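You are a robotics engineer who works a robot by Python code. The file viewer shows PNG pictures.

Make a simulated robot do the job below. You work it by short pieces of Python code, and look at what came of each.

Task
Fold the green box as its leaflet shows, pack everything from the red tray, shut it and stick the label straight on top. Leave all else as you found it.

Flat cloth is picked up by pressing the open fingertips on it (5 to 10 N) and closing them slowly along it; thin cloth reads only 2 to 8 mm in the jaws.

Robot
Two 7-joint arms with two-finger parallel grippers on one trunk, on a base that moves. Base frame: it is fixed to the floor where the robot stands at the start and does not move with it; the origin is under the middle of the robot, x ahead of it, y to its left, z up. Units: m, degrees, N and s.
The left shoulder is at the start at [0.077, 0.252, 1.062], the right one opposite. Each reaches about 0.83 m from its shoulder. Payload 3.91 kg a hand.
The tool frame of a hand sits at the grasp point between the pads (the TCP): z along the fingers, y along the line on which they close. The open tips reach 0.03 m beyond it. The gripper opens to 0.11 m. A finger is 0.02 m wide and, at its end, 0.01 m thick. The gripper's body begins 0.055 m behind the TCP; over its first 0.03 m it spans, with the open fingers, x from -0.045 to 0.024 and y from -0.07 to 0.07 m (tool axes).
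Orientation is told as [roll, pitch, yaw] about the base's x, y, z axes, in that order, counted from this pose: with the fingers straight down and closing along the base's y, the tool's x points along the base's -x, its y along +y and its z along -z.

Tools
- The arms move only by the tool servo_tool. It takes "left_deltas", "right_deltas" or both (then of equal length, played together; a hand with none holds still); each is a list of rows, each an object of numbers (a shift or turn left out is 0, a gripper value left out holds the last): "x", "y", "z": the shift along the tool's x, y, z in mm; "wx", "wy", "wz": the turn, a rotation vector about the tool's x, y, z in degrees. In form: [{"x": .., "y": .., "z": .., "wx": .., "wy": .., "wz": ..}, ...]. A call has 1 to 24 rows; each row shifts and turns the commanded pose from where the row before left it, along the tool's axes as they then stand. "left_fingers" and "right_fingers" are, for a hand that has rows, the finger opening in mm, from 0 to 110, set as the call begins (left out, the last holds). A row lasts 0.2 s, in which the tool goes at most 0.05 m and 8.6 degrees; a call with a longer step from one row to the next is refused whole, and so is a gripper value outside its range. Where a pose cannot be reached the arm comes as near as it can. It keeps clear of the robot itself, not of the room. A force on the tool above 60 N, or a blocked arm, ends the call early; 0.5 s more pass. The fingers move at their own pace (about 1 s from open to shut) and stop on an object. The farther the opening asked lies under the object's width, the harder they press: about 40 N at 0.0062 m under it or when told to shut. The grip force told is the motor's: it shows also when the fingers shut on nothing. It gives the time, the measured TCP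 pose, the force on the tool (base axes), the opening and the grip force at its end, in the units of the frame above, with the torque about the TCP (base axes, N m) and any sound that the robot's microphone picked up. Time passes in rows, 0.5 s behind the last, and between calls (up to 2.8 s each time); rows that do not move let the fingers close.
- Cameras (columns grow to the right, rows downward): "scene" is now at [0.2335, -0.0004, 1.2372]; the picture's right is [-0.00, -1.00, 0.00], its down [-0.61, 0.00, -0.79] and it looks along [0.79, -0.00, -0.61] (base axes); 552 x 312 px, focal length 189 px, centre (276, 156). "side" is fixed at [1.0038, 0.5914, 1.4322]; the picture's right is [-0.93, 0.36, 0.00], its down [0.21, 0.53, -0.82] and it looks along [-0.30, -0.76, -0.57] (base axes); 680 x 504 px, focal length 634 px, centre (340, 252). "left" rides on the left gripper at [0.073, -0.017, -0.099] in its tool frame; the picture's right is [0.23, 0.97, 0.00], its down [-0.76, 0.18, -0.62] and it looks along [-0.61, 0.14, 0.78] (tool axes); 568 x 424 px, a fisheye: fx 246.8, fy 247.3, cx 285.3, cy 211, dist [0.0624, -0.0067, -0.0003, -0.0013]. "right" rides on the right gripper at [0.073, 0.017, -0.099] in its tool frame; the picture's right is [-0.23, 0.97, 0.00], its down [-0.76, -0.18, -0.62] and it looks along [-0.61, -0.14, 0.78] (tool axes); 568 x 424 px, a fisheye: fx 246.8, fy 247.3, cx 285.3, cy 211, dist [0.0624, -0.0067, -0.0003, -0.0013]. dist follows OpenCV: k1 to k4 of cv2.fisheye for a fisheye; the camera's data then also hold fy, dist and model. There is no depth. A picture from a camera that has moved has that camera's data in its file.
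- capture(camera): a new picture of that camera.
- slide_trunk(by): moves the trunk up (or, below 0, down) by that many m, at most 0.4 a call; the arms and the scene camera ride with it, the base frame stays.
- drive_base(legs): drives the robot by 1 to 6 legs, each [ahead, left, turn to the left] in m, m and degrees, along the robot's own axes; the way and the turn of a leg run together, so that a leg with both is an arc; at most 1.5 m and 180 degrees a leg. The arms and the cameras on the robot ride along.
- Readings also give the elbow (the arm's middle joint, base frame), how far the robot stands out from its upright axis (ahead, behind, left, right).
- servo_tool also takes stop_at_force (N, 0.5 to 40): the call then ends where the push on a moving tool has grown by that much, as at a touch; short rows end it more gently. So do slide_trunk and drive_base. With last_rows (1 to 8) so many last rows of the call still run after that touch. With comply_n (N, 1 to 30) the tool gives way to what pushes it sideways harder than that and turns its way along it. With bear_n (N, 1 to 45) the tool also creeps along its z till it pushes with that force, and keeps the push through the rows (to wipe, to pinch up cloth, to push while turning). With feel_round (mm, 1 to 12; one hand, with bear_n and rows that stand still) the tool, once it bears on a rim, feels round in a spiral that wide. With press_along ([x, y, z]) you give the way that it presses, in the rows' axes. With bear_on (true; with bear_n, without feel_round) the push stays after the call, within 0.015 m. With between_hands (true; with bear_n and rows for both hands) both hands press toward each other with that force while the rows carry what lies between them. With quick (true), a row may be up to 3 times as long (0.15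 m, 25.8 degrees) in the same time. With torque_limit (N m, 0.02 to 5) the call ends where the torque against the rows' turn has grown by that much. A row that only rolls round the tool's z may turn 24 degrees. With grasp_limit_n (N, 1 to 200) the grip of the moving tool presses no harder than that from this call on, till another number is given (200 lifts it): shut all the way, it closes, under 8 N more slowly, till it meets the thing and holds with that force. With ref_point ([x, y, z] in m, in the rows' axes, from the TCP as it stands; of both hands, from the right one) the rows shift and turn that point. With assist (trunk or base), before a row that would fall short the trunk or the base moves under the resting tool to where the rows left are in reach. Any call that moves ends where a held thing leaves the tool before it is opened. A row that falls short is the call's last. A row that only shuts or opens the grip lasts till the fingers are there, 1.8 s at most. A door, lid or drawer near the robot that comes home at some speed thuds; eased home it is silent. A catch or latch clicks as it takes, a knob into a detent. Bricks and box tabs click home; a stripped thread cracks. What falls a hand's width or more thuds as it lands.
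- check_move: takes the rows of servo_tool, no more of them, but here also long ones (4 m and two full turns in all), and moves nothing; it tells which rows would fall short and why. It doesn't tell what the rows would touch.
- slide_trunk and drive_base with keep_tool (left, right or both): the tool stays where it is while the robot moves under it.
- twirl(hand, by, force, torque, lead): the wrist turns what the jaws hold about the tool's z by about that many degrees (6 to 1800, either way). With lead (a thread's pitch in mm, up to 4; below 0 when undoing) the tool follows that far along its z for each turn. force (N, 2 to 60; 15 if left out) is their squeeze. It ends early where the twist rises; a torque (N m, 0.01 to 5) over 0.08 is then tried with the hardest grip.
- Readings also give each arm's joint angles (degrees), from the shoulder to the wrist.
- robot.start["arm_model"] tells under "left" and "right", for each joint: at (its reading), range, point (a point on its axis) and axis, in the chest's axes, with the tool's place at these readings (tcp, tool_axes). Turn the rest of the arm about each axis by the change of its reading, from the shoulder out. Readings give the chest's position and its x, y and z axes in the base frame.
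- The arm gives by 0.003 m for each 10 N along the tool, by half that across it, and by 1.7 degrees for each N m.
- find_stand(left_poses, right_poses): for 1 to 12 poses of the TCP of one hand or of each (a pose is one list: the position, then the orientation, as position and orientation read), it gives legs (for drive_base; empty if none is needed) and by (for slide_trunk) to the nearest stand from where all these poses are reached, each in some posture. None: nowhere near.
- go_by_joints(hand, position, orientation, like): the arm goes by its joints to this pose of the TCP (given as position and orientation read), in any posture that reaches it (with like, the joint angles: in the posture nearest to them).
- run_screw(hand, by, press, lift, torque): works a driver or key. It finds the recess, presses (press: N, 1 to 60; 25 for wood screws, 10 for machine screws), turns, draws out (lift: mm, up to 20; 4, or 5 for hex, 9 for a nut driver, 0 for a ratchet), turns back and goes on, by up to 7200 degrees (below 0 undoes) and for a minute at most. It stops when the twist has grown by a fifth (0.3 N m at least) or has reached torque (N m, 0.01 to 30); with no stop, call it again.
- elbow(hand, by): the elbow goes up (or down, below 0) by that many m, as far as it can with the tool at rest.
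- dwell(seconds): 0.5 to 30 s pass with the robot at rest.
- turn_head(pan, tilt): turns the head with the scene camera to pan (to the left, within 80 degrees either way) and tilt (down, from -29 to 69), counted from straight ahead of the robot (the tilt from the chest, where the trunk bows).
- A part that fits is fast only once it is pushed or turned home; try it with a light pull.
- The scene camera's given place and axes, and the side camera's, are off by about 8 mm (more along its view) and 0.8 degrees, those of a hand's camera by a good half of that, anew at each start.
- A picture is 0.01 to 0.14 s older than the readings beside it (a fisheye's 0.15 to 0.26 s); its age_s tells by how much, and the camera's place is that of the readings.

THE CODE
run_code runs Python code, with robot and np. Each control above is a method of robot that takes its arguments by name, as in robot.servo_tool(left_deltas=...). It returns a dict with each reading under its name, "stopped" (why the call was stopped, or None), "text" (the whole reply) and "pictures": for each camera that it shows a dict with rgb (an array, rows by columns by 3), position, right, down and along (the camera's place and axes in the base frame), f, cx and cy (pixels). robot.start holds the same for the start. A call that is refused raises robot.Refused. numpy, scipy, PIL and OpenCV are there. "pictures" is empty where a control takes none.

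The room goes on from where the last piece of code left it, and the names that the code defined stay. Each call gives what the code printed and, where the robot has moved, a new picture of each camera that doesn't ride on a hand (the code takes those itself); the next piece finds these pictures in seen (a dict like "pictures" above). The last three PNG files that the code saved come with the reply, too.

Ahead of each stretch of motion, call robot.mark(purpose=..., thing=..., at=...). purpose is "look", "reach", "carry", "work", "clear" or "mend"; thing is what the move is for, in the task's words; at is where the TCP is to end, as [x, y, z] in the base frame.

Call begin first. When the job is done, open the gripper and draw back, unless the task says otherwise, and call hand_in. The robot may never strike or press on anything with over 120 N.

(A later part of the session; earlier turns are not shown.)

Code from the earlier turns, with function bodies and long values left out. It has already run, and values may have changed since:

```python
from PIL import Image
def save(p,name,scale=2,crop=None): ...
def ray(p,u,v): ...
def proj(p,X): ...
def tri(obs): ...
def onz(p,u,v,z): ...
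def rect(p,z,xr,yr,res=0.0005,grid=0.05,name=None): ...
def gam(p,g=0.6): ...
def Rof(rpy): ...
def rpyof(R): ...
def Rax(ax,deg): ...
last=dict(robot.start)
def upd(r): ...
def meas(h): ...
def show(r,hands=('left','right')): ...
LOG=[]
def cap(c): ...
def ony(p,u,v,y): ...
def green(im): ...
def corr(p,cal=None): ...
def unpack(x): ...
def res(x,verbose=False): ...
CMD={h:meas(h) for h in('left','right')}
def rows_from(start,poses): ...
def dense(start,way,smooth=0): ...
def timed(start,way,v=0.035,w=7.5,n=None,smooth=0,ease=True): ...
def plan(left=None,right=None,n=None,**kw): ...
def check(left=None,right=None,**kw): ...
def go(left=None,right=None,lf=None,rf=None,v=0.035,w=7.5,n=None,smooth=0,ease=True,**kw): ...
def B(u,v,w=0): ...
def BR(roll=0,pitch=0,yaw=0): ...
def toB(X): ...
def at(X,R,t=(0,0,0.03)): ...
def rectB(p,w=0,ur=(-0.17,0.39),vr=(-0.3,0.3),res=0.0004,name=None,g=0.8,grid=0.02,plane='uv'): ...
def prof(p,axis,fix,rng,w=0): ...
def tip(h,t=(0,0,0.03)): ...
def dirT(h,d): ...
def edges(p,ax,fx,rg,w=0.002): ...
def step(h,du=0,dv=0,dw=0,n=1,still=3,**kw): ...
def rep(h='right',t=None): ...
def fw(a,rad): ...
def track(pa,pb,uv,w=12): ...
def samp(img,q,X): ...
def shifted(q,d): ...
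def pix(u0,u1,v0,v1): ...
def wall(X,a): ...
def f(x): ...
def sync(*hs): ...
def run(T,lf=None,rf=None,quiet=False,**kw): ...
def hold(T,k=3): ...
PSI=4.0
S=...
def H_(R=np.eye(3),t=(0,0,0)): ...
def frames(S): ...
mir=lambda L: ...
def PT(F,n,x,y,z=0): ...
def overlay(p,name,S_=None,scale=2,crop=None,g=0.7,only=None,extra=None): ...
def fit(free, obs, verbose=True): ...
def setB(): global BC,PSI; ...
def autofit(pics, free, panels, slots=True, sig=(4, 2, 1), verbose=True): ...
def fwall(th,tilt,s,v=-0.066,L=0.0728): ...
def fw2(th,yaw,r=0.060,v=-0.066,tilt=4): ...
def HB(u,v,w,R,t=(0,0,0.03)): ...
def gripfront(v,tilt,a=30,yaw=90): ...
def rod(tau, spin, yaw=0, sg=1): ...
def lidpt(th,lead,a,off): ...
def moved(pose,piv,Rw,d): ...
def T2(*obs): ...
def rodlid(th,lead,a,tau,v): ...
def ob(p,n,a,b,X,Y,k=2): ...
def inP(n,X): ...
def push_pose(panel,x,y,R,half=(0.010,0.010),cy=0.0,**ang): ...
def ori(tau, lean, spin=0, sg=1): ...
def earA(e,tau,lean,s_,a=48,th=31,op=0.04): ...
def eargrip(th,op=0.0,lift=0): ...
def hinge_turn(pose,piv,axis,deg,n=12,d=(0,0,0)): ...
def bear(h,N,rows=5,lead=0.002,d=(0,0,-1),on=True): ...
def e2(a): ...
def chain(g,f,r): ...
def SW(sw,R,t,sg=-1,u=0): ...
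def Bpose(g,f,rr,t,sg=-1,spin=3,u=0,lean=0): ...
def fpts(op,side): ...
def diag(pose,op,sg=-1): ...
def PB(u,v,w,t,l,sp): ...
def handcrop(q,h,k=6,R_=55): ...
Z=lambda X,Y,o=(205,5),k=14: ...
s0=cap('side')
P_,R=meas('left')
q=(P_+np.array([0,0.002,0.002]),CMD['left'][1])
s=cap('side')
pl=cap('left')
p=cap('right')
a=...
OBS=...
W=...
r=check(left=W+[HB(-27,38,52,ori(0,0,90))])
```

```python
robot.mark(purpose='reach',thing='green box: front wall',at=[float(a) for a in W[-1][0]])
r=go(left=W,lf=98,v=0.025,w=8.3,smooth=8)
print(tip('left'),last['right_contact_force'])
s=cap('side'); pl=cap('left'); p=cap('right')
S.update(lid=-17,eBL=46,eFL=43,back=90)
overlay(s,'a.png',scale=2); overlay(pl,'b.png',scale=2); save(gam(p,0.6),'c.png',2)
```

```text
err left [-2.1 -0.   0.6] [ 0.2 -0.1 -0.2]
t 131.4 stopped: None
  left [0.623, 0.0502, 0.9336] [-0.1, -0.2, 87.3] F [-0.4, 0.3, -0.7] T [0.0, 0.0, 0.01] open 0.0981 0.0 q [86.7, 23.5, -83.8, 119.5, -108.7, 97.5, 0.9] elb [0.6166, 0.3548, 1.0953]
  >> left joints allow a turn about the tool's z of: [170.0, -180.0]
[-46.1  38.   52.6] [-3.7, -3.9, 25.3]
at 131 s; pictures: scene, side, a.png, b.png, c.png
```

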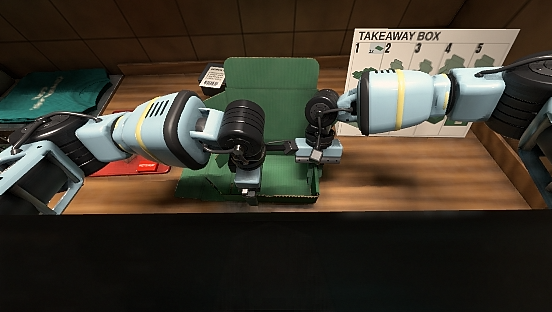

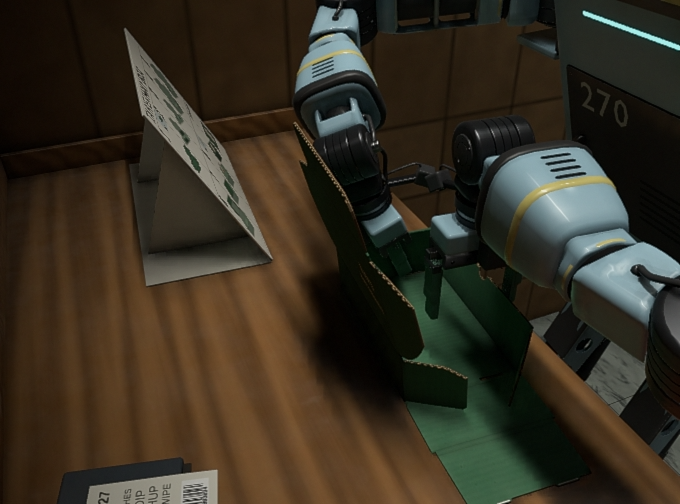

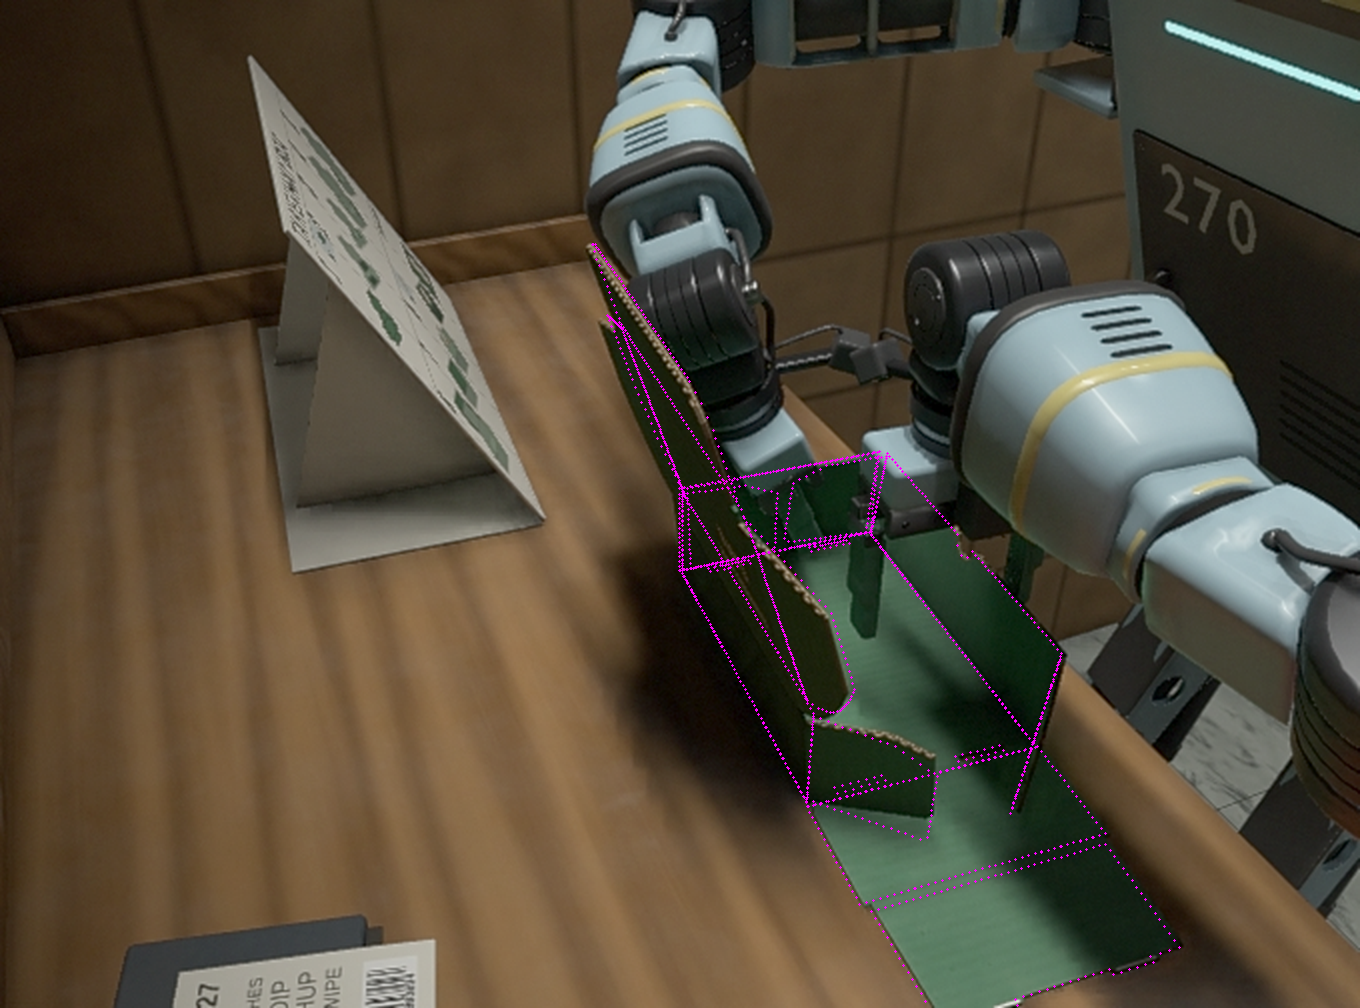

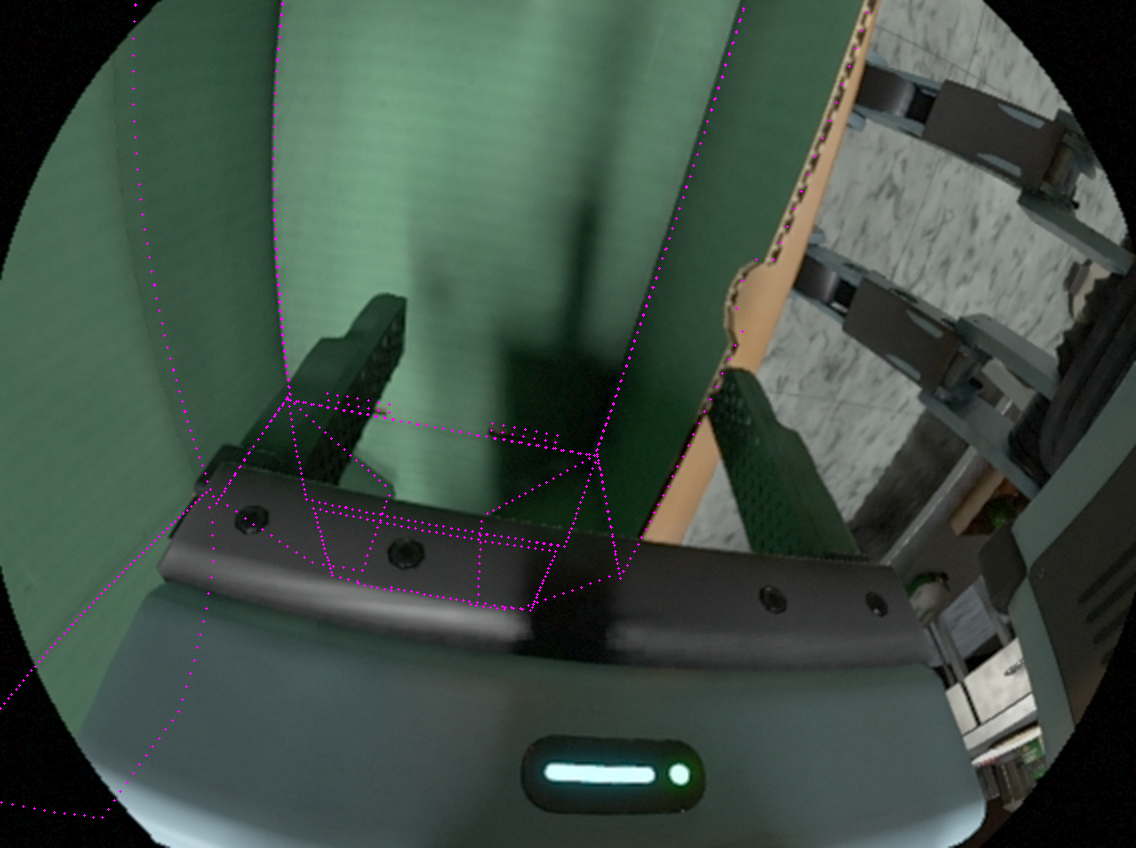

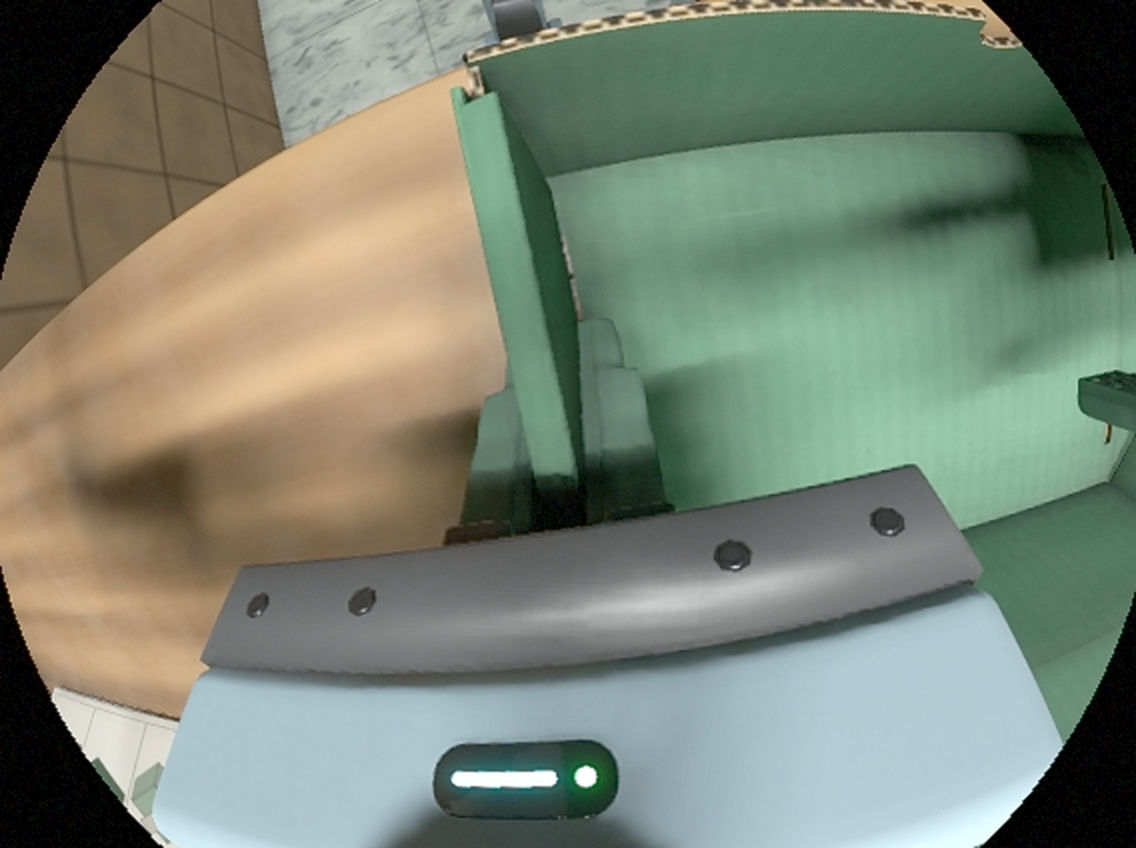

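```python
q=HB(-26,38,52,ori(0,0,90))
robot.mark(purpose='work',thing='green box: front wall upright so the right tabs can drop',at=[float(a) for a in q[0]])
r=run(plan(left=[q],n=5,ease=False),stop_at_force=14)
print(tip('left'),tip('right'),last['right_contact_force'],last['right_ft_torque'],last['right_opening'])
s=cap('side'); pl=cap('left'); p=cap('right')
overlay(s,'a.png',scale=2); overlay(pl,'b.png',scale=2); save(gam(p,0.6),'c.png',6,crop=(200,0,380,220))
```

```text
err left [-1.5  1.2  0.7] [ 0.2 -0.  -0.4]
t 132.8 stopped: None
  left [0.6416, 0.0506, 0.9337] [0.0, -0.2, 87.1] F [-1.5, -0.4, 0.9] T [0.01, 0.05, 0.02] open 0.0982 1.0 q [87.2, 23.2, -83.4, 116.1, -108.3, 96.9, -2.2] elb [0.6204, 0.3529, 1.0962]
  >> left joints allow a turn about the tool's z of: [170.0, -180.0]
[-27.6  39.2  52.7] [ -19.8 -116.7   11.8] [-4.9, -3.1, 25.2] [-0.21, -1.6, -0.43] 0.0085
at 133 s; pictures: scene, side, a.png, b.png, c.png
```

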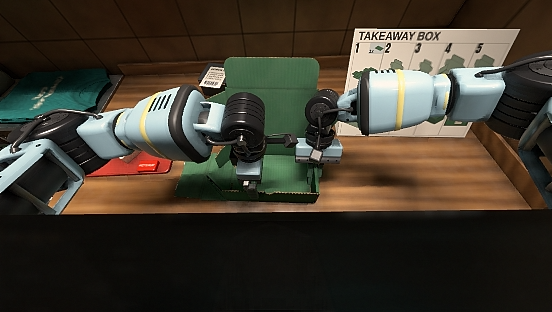

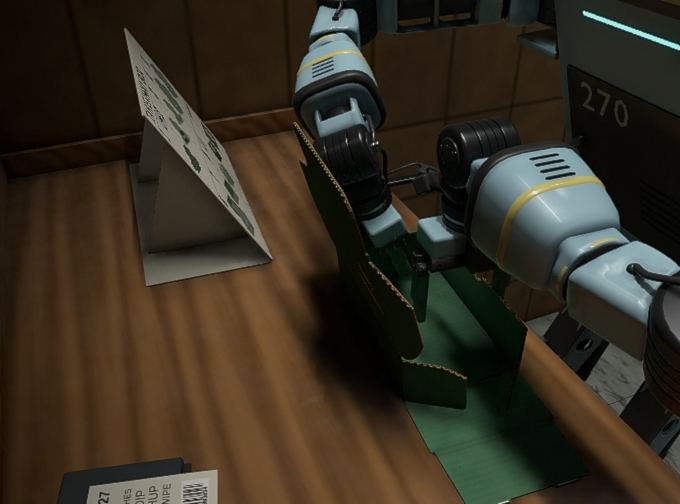

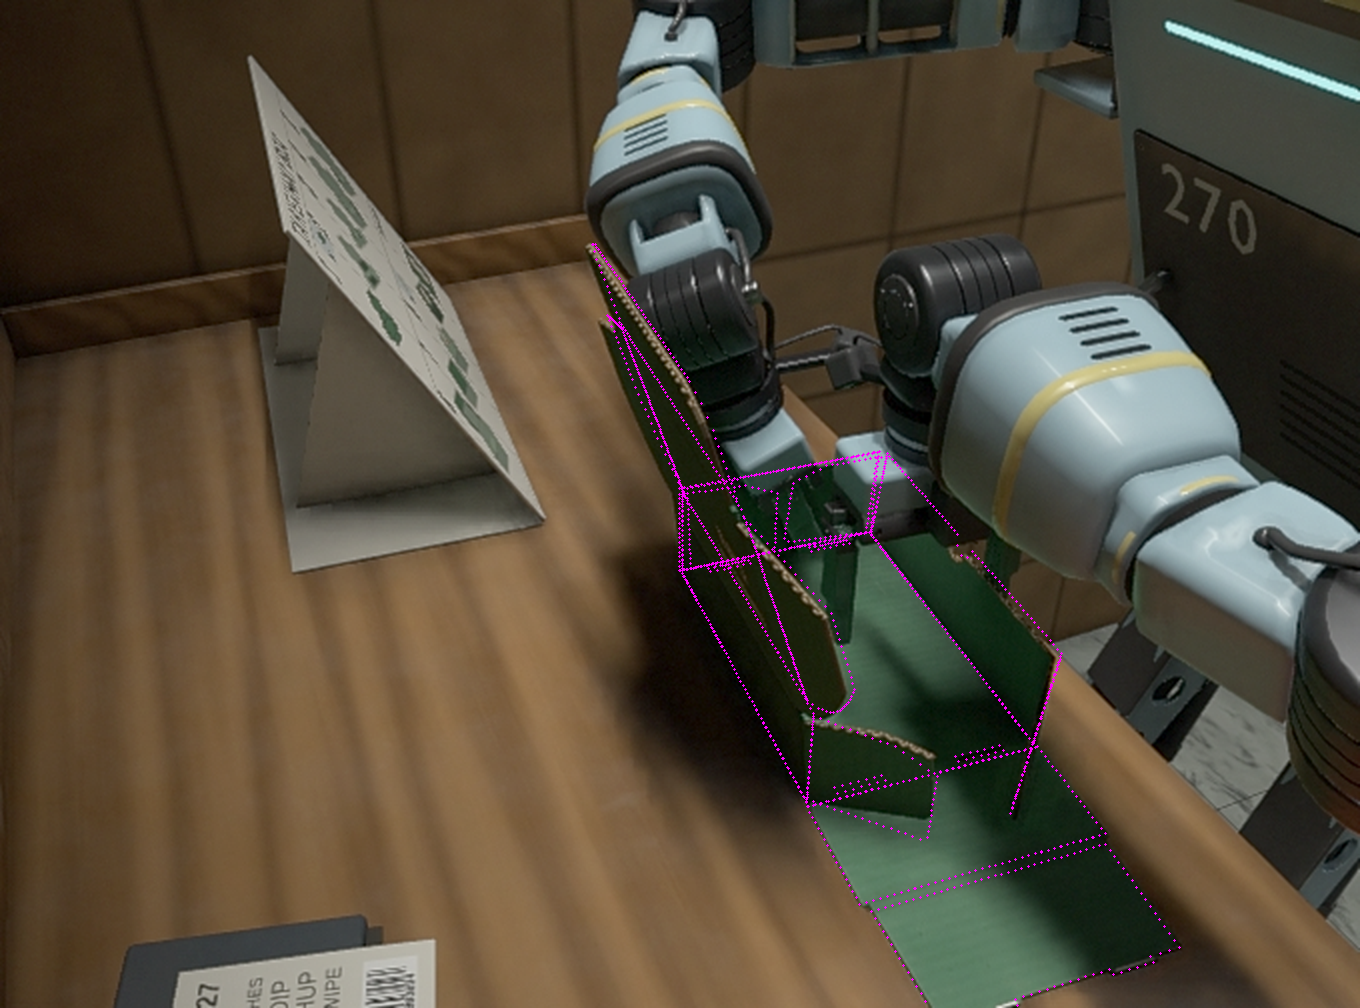

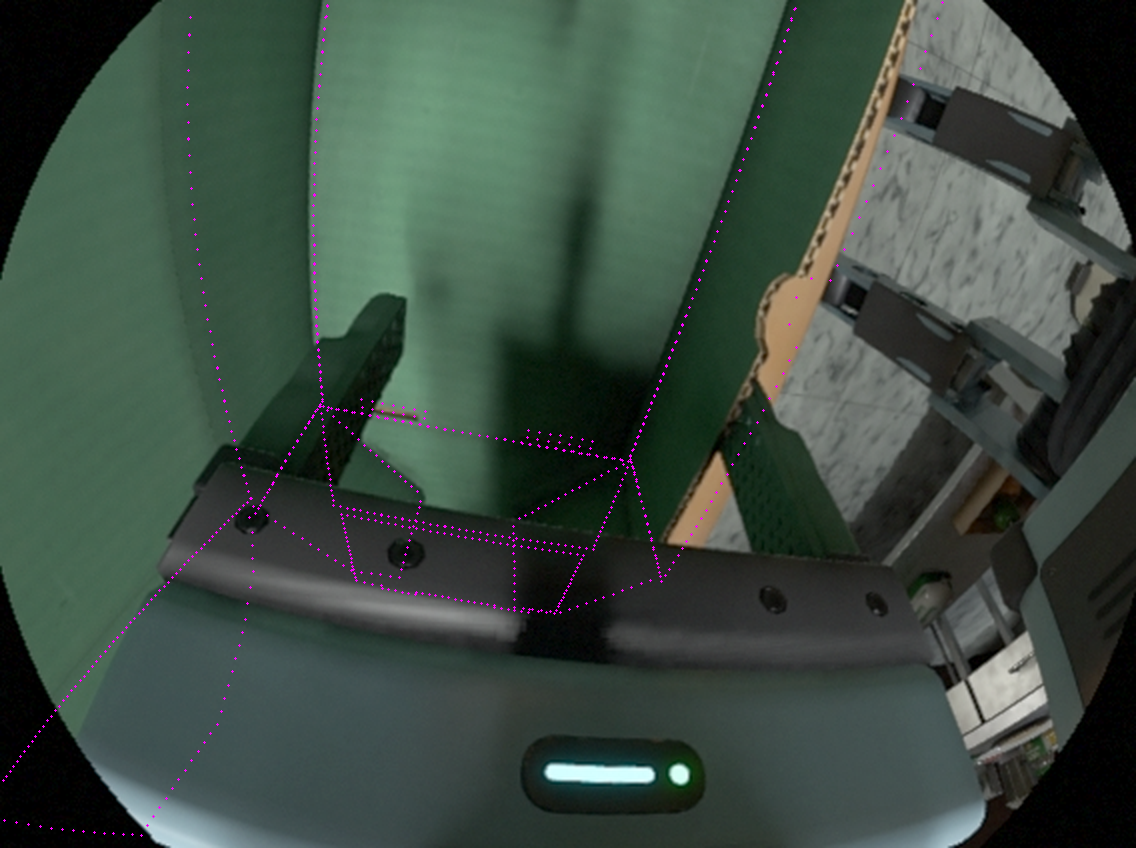

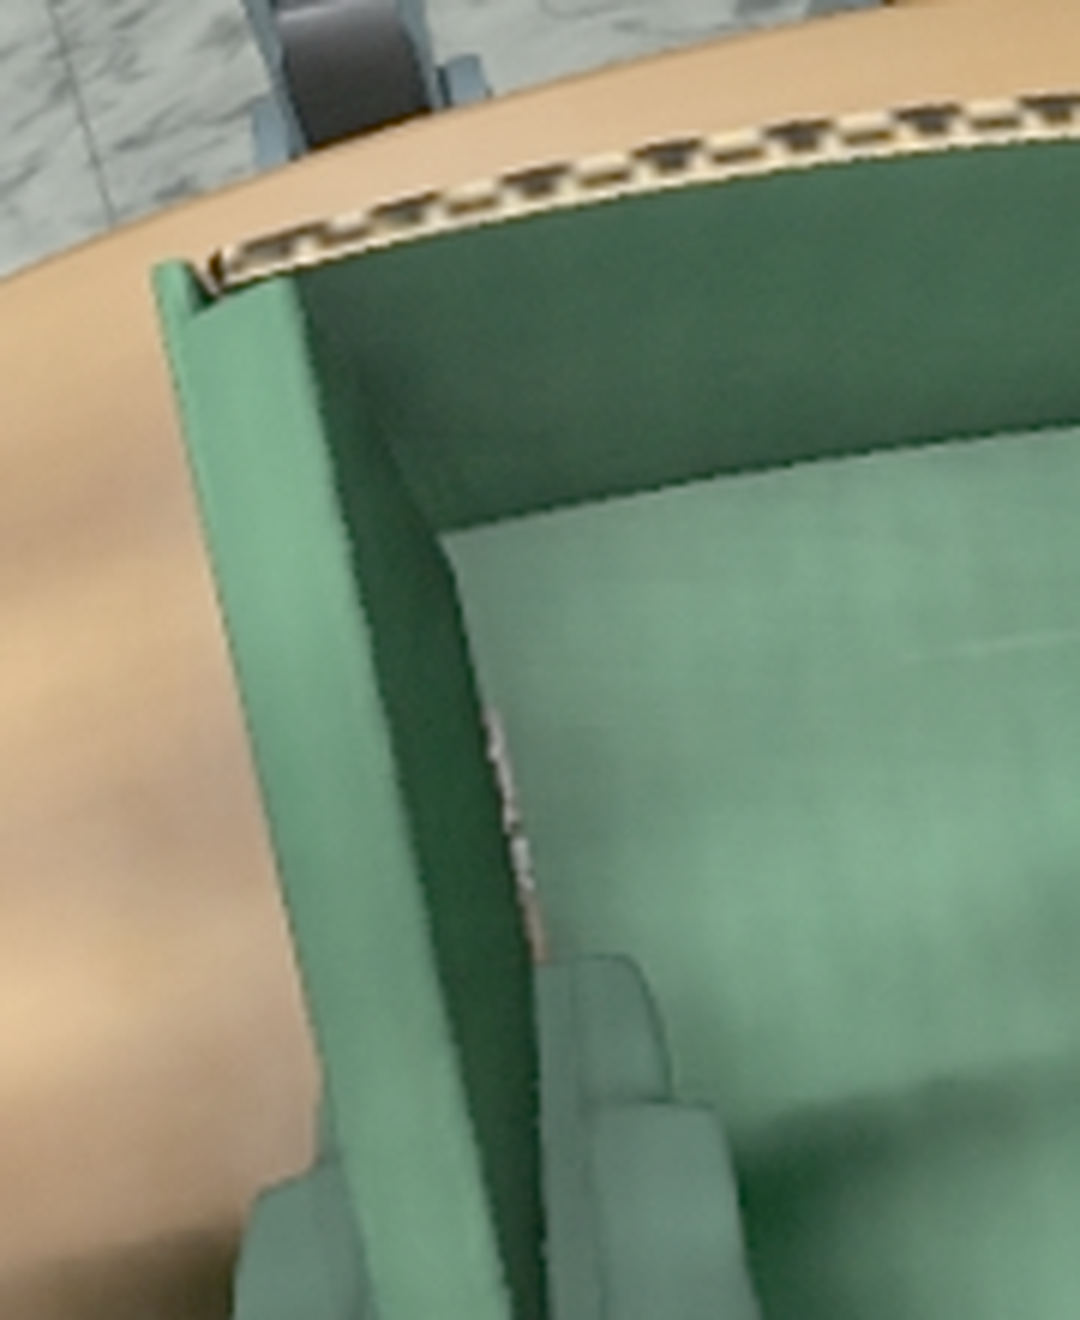

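```python
RP_=[q for q in LOG if q.get('cam')=='right'][-9:]
ims=[]
for q in RP_:
    print(q['hands']['right'][0],q['hands']['right'][2])
    ims.append(np.array(Image.fromarray(gam(q,0.6)['rgb']).crop((268,80,308,175)).resize((320,760),Image.BICUBIC)))
Image.fromarray(np.hstack(ims[1:5])).save('a.png'); Image.fromarray(np.hstack(ims[5:9])).save('b.png')
save(gam(RP_[0],0.6),'c.png',8,crop=(280,60,370,200))
```

```text
[ 0.6508 -0.1047  0.8958] 0.0595
[ 0.6499 -0.1066  0.8951] 0.0096
[ 0.6514 -0.1068  0.8838] 0.0091
[ 0.6518 -0.1065  0.8837] 0.0092
[ 0.6545 -0.1065  0.8898] 0.017
[ 0.6545 -0.1076  0.8893] 0.0085
[ 0.6562 -0.1068  0.8898] 0.0085
[ 0.6564 -0.1064  0.8898] 0.0085
[ 0.6549 -0.1059  0.8901] 0.0085
at 133 s; pictures: a.png, b.png, c.png
```

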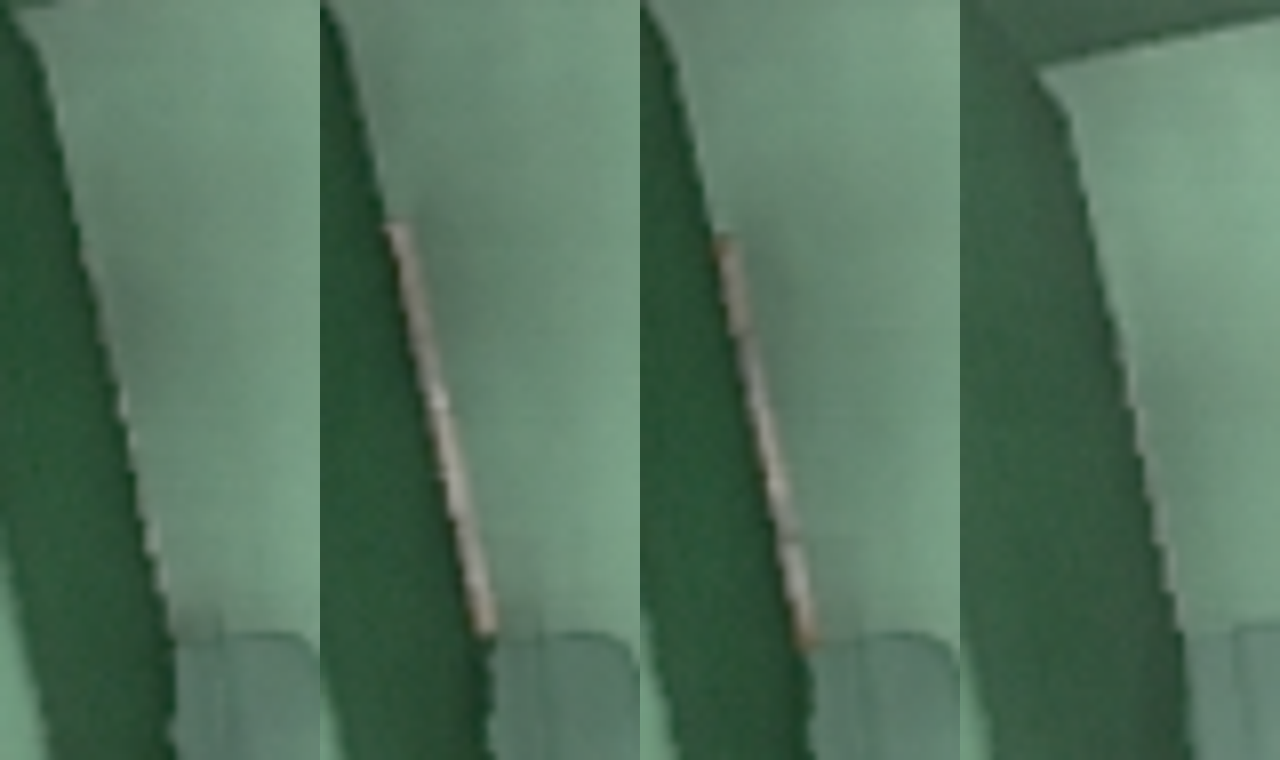

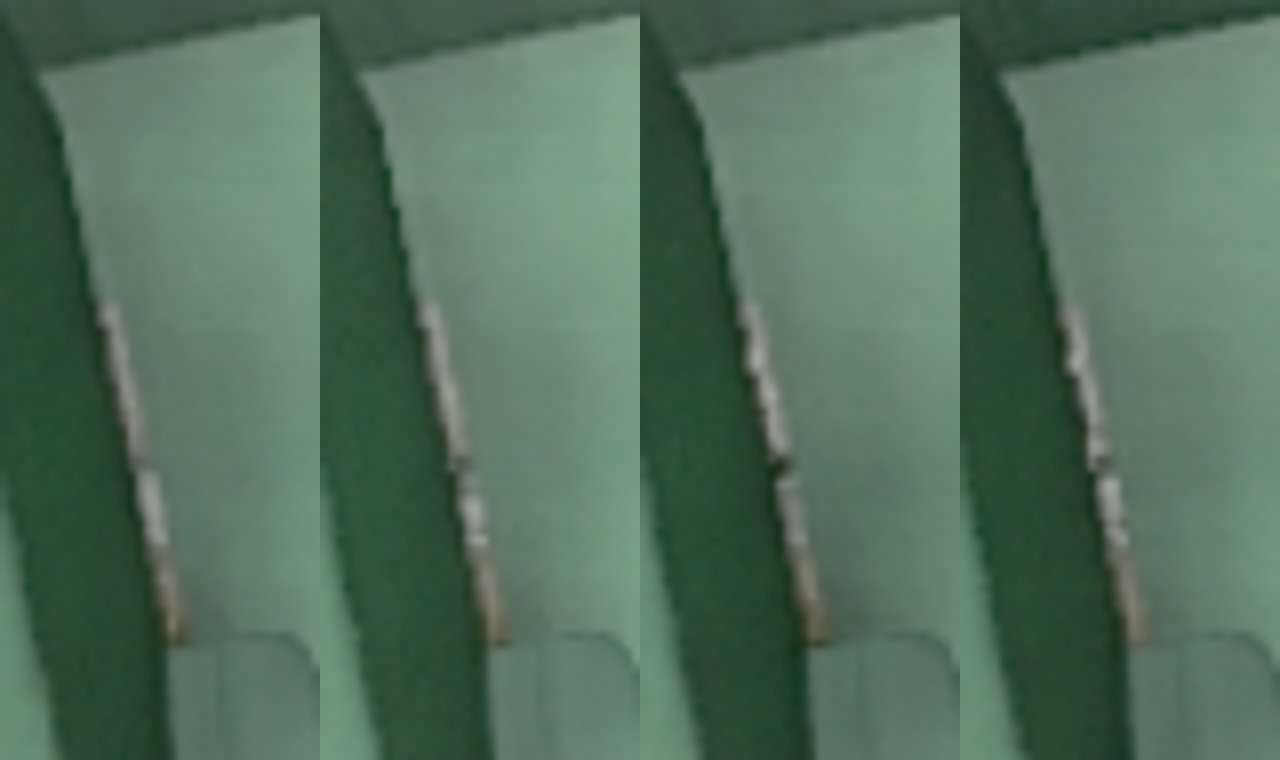

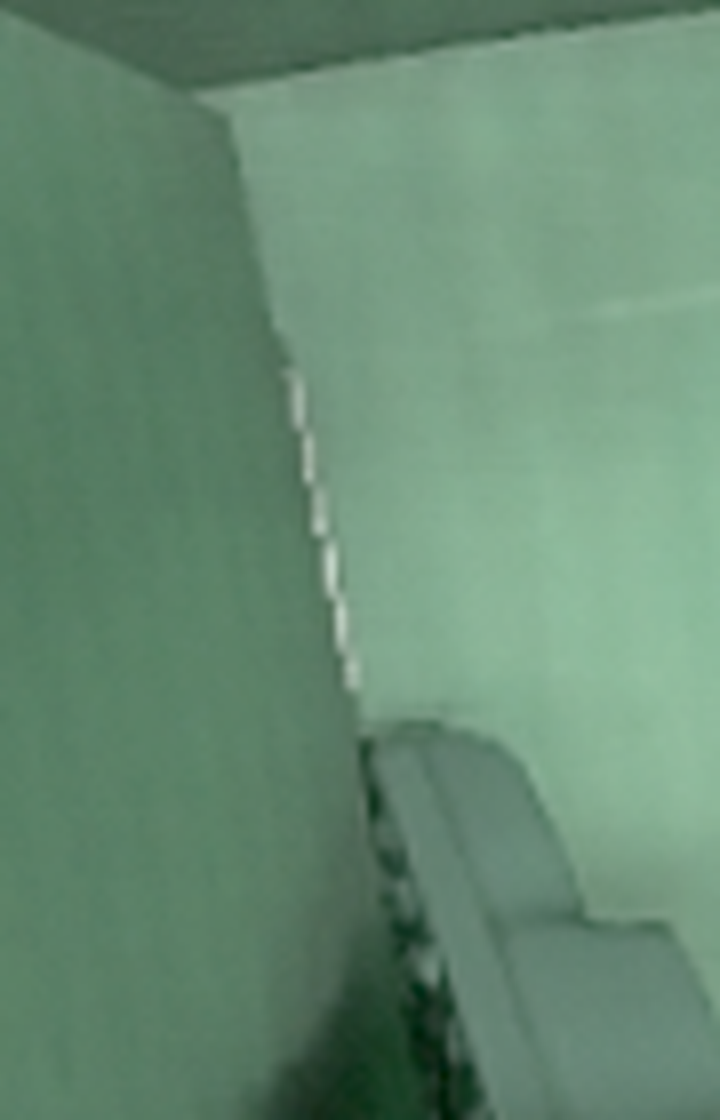

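```python
for i in (2,3,4,5,8):
    q=corr(RP_[i]); out=[]
    for a in(45,60,75,90):
        F=frames({**S,'outR':90,'topR':a,'inR':180-a})
        A_=proj(q,PT(F,'outR',77.5,73));B_=proj(q,PT(F,'inR',73.5,0))
        out.append((a,(B_-A_).round(1).tolist()))
    print(i,out)
ims=[]
for i in (2,3,4,5,8):
    q=RP_[i]; ims.append(np.array(Image.fromarray(gam(q,0.7)['rgb']).crop((208,25,258,75)).resize((600,600),Image.BICUBIC)))
Image.fromarray(np.vstack([np.hstack(ims[:3]),np.hstack(ims[3:]+[ims[0]*0])])).save('a.png')
# the flat blank's tab, from earlier hand pictures
flat=[q for q in LOG if q.get('cam')=='right'][-16:-9]
for q in flat: print(q['hands']['right'][0],q['hands']['right'][2])
```

```text
2 [(45, [13.0, 2.6]), (60, [17.8, 2.9]), (75, [21.4, 3.8]), (90, [23.6, 5.2])]
3 [(45, [12.6, 2.2]), (60, [17.3, 2.6]), (75, [20.7, 3.7]), (90, [22.7, 5.3])]
4 [(45, [11.4, 0.9]), (60, [15.5, 1.6]), (75, [18.6, 2.9]), (90, [20.4, 4.7])]
5 [(45, [11.5, 0.9]), (60, [15.6, 1.7]), (75, [18.6, 3.1]), (90, [20.4, 4.9])]
8 [(45, [11.1, 0.5]), (60, [15.2, 1.2]), (75, [18.4, 2.6]), (90, [20.3, 4.4])]
[ 0.6724 -0.2653  0.9161] 0.0002
[ 0.6706 -0.1508  0.9747] 0.0499
[ 0.6694 -0.1124  0.95  ] 0.0501
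[ 0.5874 -0.1036  0.9562] 0.0803
[ 0.6166 -0.0926  0.9286] 0.0802
[ 0.6615 -0.1066  0.8947] 0.0802
[ 0.6497 -0.1071  0.9061] 0.0807
at 133 s; pictures: a.png
```

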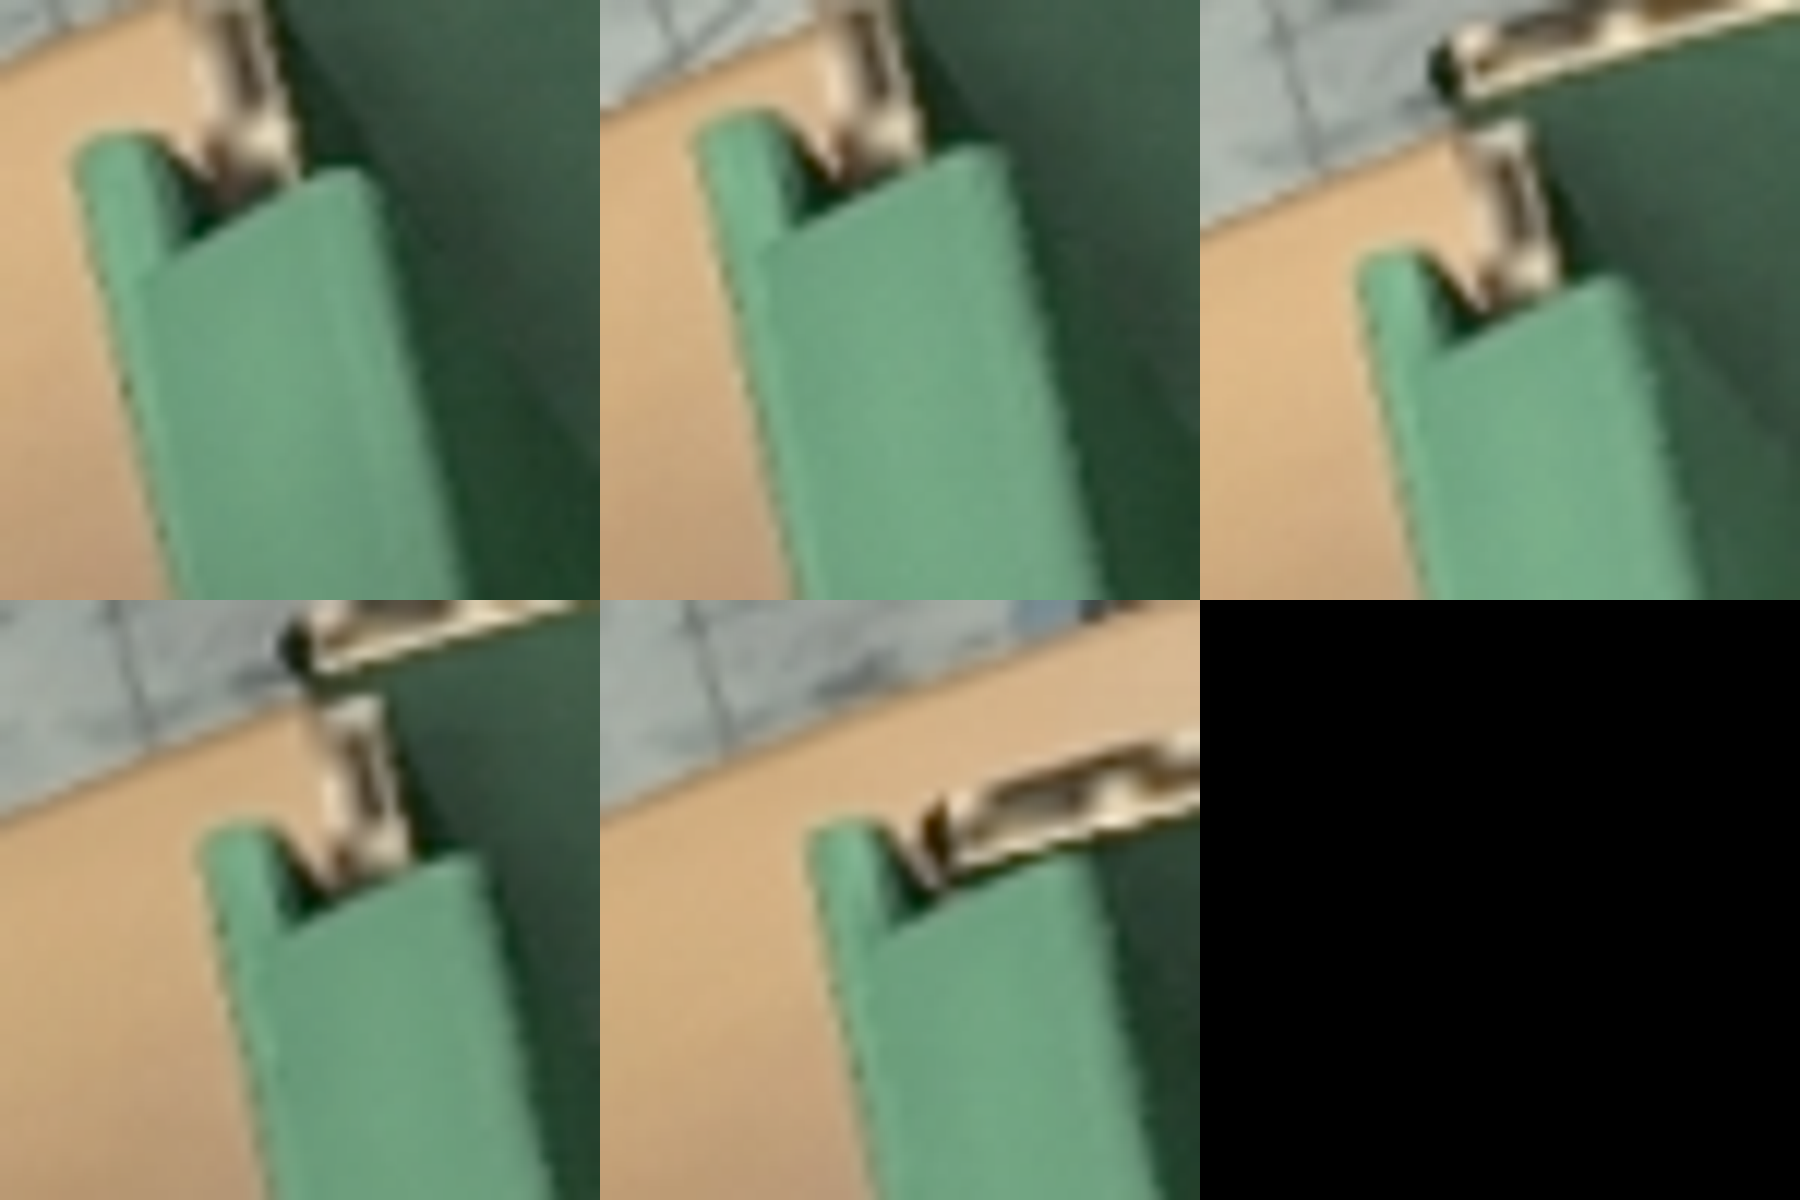

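```python
p0,R0c=CMD['right']; ax=Rax([0,0,1],PSI)@np.array([0,1,0.])
q=(p0+np.array([0,0,-0.004]),Rax(ax,2.5)@R0c)
r=check(right=[q])
robot.mark(purpose='work',thing='green box: press the right wall\'s top down, tabs into slots',at=[float(a) for a in meas('right')[0]+[0,0,-0.003]])
r=run(hold(plan(right=[q],n=2),1))
if not r['stopped']:
    r=upd(robot.servo_tool(right_deltas=[{}]*4,right_fingers=9.6)); show(r,('right',))
print(tip('right'),last['left_contact_force'])
p=cap('right'); save(gam(p,0.6),'c.png',6,crop=(200,0,380,220))
```

```text
every row is in reach
  err right [ 4.  -0.  11.9] [-0.1 -5.2 -0.9]
t 133.5 stopped: None
  right [0.6558, -0.1056, 0.8904] [0.1, 24.8, -2.5] F [-6.7, -5.9, 37.4] T [-0.32, -2.79, -0.39] open 0.0085 26.6 q [104.3, 26.2, -110.4, 98.1, -72.1, 76.2, -111.3] elb [0.6288, -0.3741, 1.1757]
  >> right joints allow a turn about the tool's z of: [300.0, -60.0]
t 134.5 stopped: None
  right [0.6558, -0.1047, 0.8883] [0.8, 25.0, -2.1] F [-8.1, -3.4, 35.2] T [-0.14, -2.56, -0.29] open 0.0099 3.0 q [104.1, 26.4, -110.2, 98.1, -72.0, 76.0, -111.8] elb [0.6287, -0.3753, 1.1759]
  >> right joints allow a turn about the tool's z of: [300.0, -60.0]
  >> heard: click, click
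[ -19.3 -115.1   10.1] [0.0, 0.2, -0.4]
at 135 s; pictures: scene, side, c.png
```

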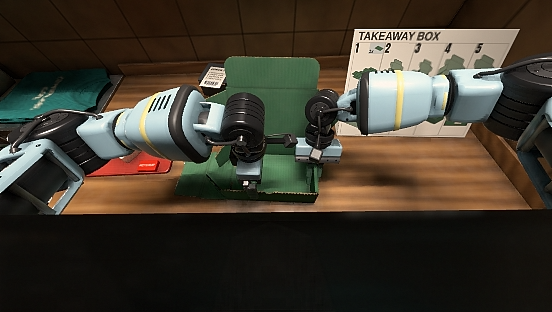

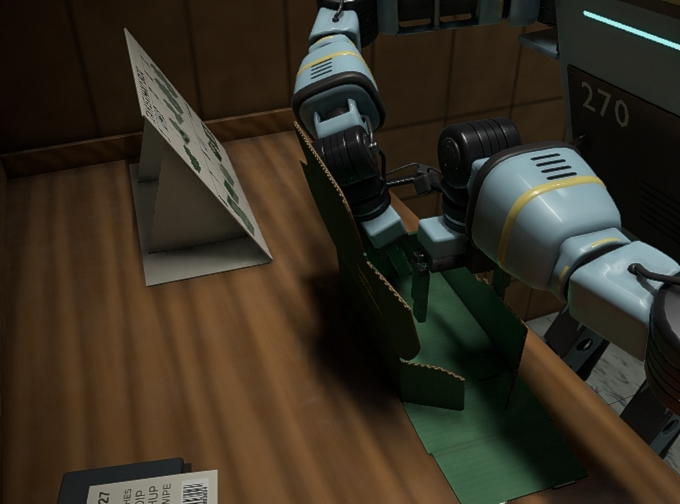

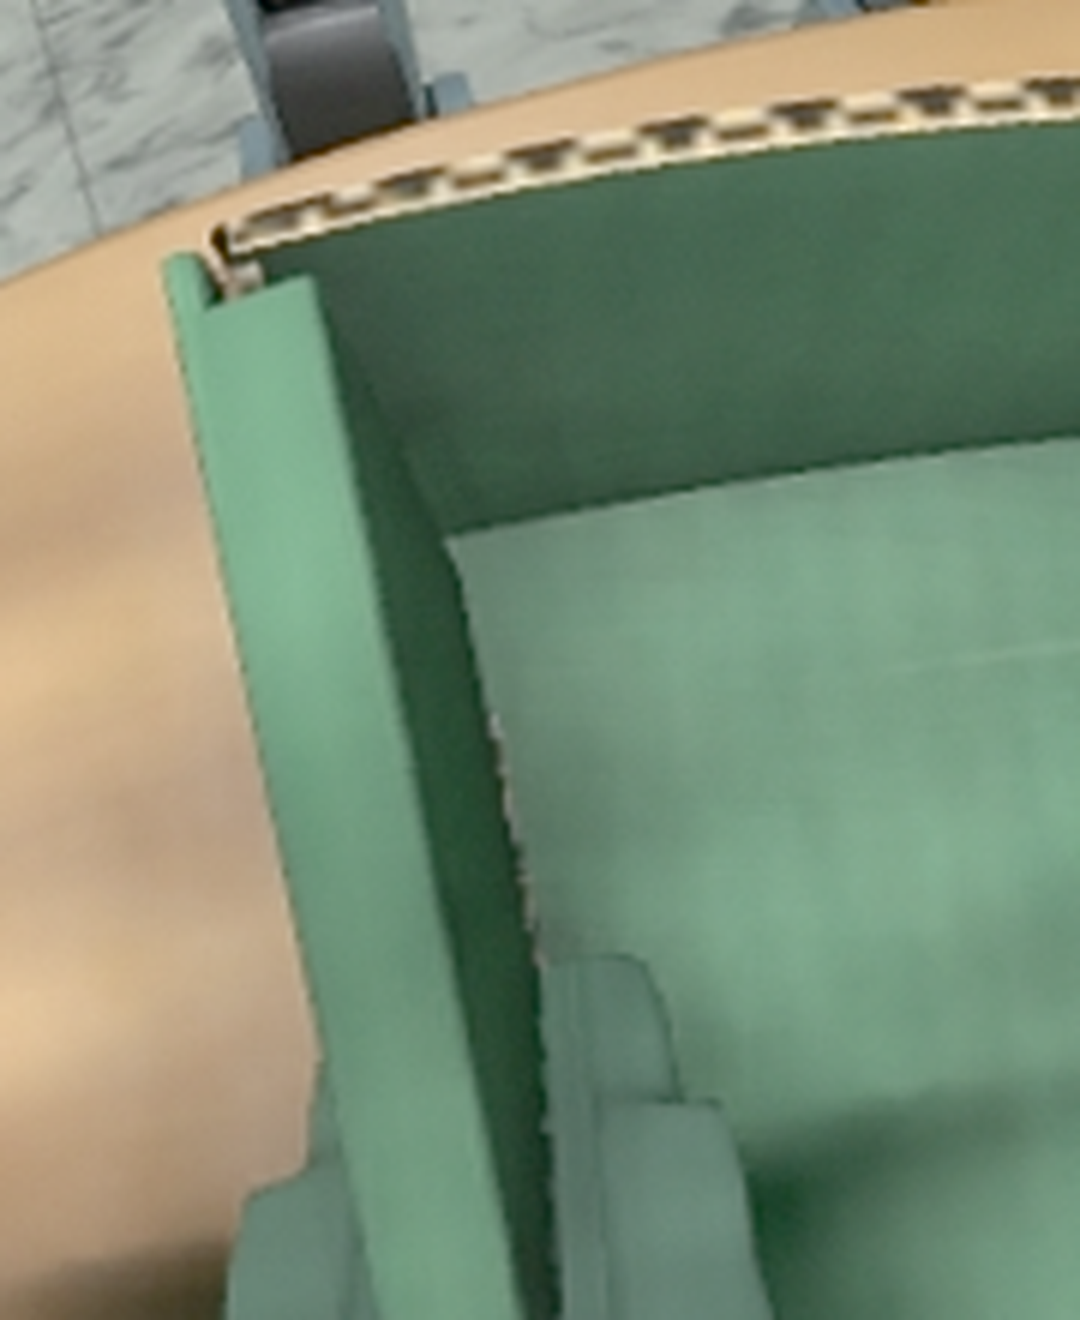

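```python
P_,R=meas('right'); Rh=(P_+np.array([0,0,-0.0035]),Rof([0.0,25.0,-2.1]))
op=106
W=[HB(-32,42,88,ori(0,0,90)),HB(-16,100,100,ori(0,0,90)),HB(0,166,92,ori(0,0,90)),HB(1,171,65,ori(0,0,90)),HB(1,171,42,ori(0,0,90))]
TL=timed(CMD['left'],W,v=0.028,smooth=8); n=len(TL)
TR=timed(CMD['right'],[Rh],n=3); TR=TR+[TR[-1]]*(n-len(TR))
r=check(left=TL,right=TR)
if 'every row' in r['text']:
    robot.mark(purpose='reach',thing='green box: left ears',at=[float(a) for a in W[-1][0]])
    r=run({'left':TL,'right':TR},lf=op,rf=4)
    s=cap('side'); pl=cap('left'); p=cap('right'); sc=cap('scene')
    S.update(topR=90,inR=90,back=85,front=85,eBL=52,lid=-15)
    overlay(s,'a.png',scale=2); overlay(pl,'b.png',scale=2); overlay(p,'c.png',scale=2)
```

```text
every row is in reach
  err left [-0.7  0.1  0.5] [ 0.1  0.2 -0.4]
  err right [ 1.9 -0.6  3.3] [-0.  -1.  -0.1]
t 136.9 stopped: None
  left [0.6752, 0.1812, 0.9235] [0.2, -0.1, 87.1] F [-0.4, -1.0, 0.5] T [0.03, 0.03, 0.01] open 0.106 0.1 q [84.6, 44.6, -79.5, 119.1, -107.5, 92.7, -20.3] elb [0.5598, 0.4648, 1.107]
  right [0.6577, -0.1053, 0.8881] [0.0, 24.0, -2.2] F [-6.0, -1.6, 19.2] T [-0.06, -0.63, -0.09] open 0.009 34.6 q [104.4, 26.3, -110.4, 98.6, -72.9, 76.0, -110.9] elb [0.6294, -0.3743, 1.1772]
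  >> left joints allow a turn about the tool's z of: [150.0, -200.0]
  >> right joints allow a turn about the tool's z of: [300.0, -60.0]
at 137 s; pictures: scene, side, a.png, b.png, c.png
```

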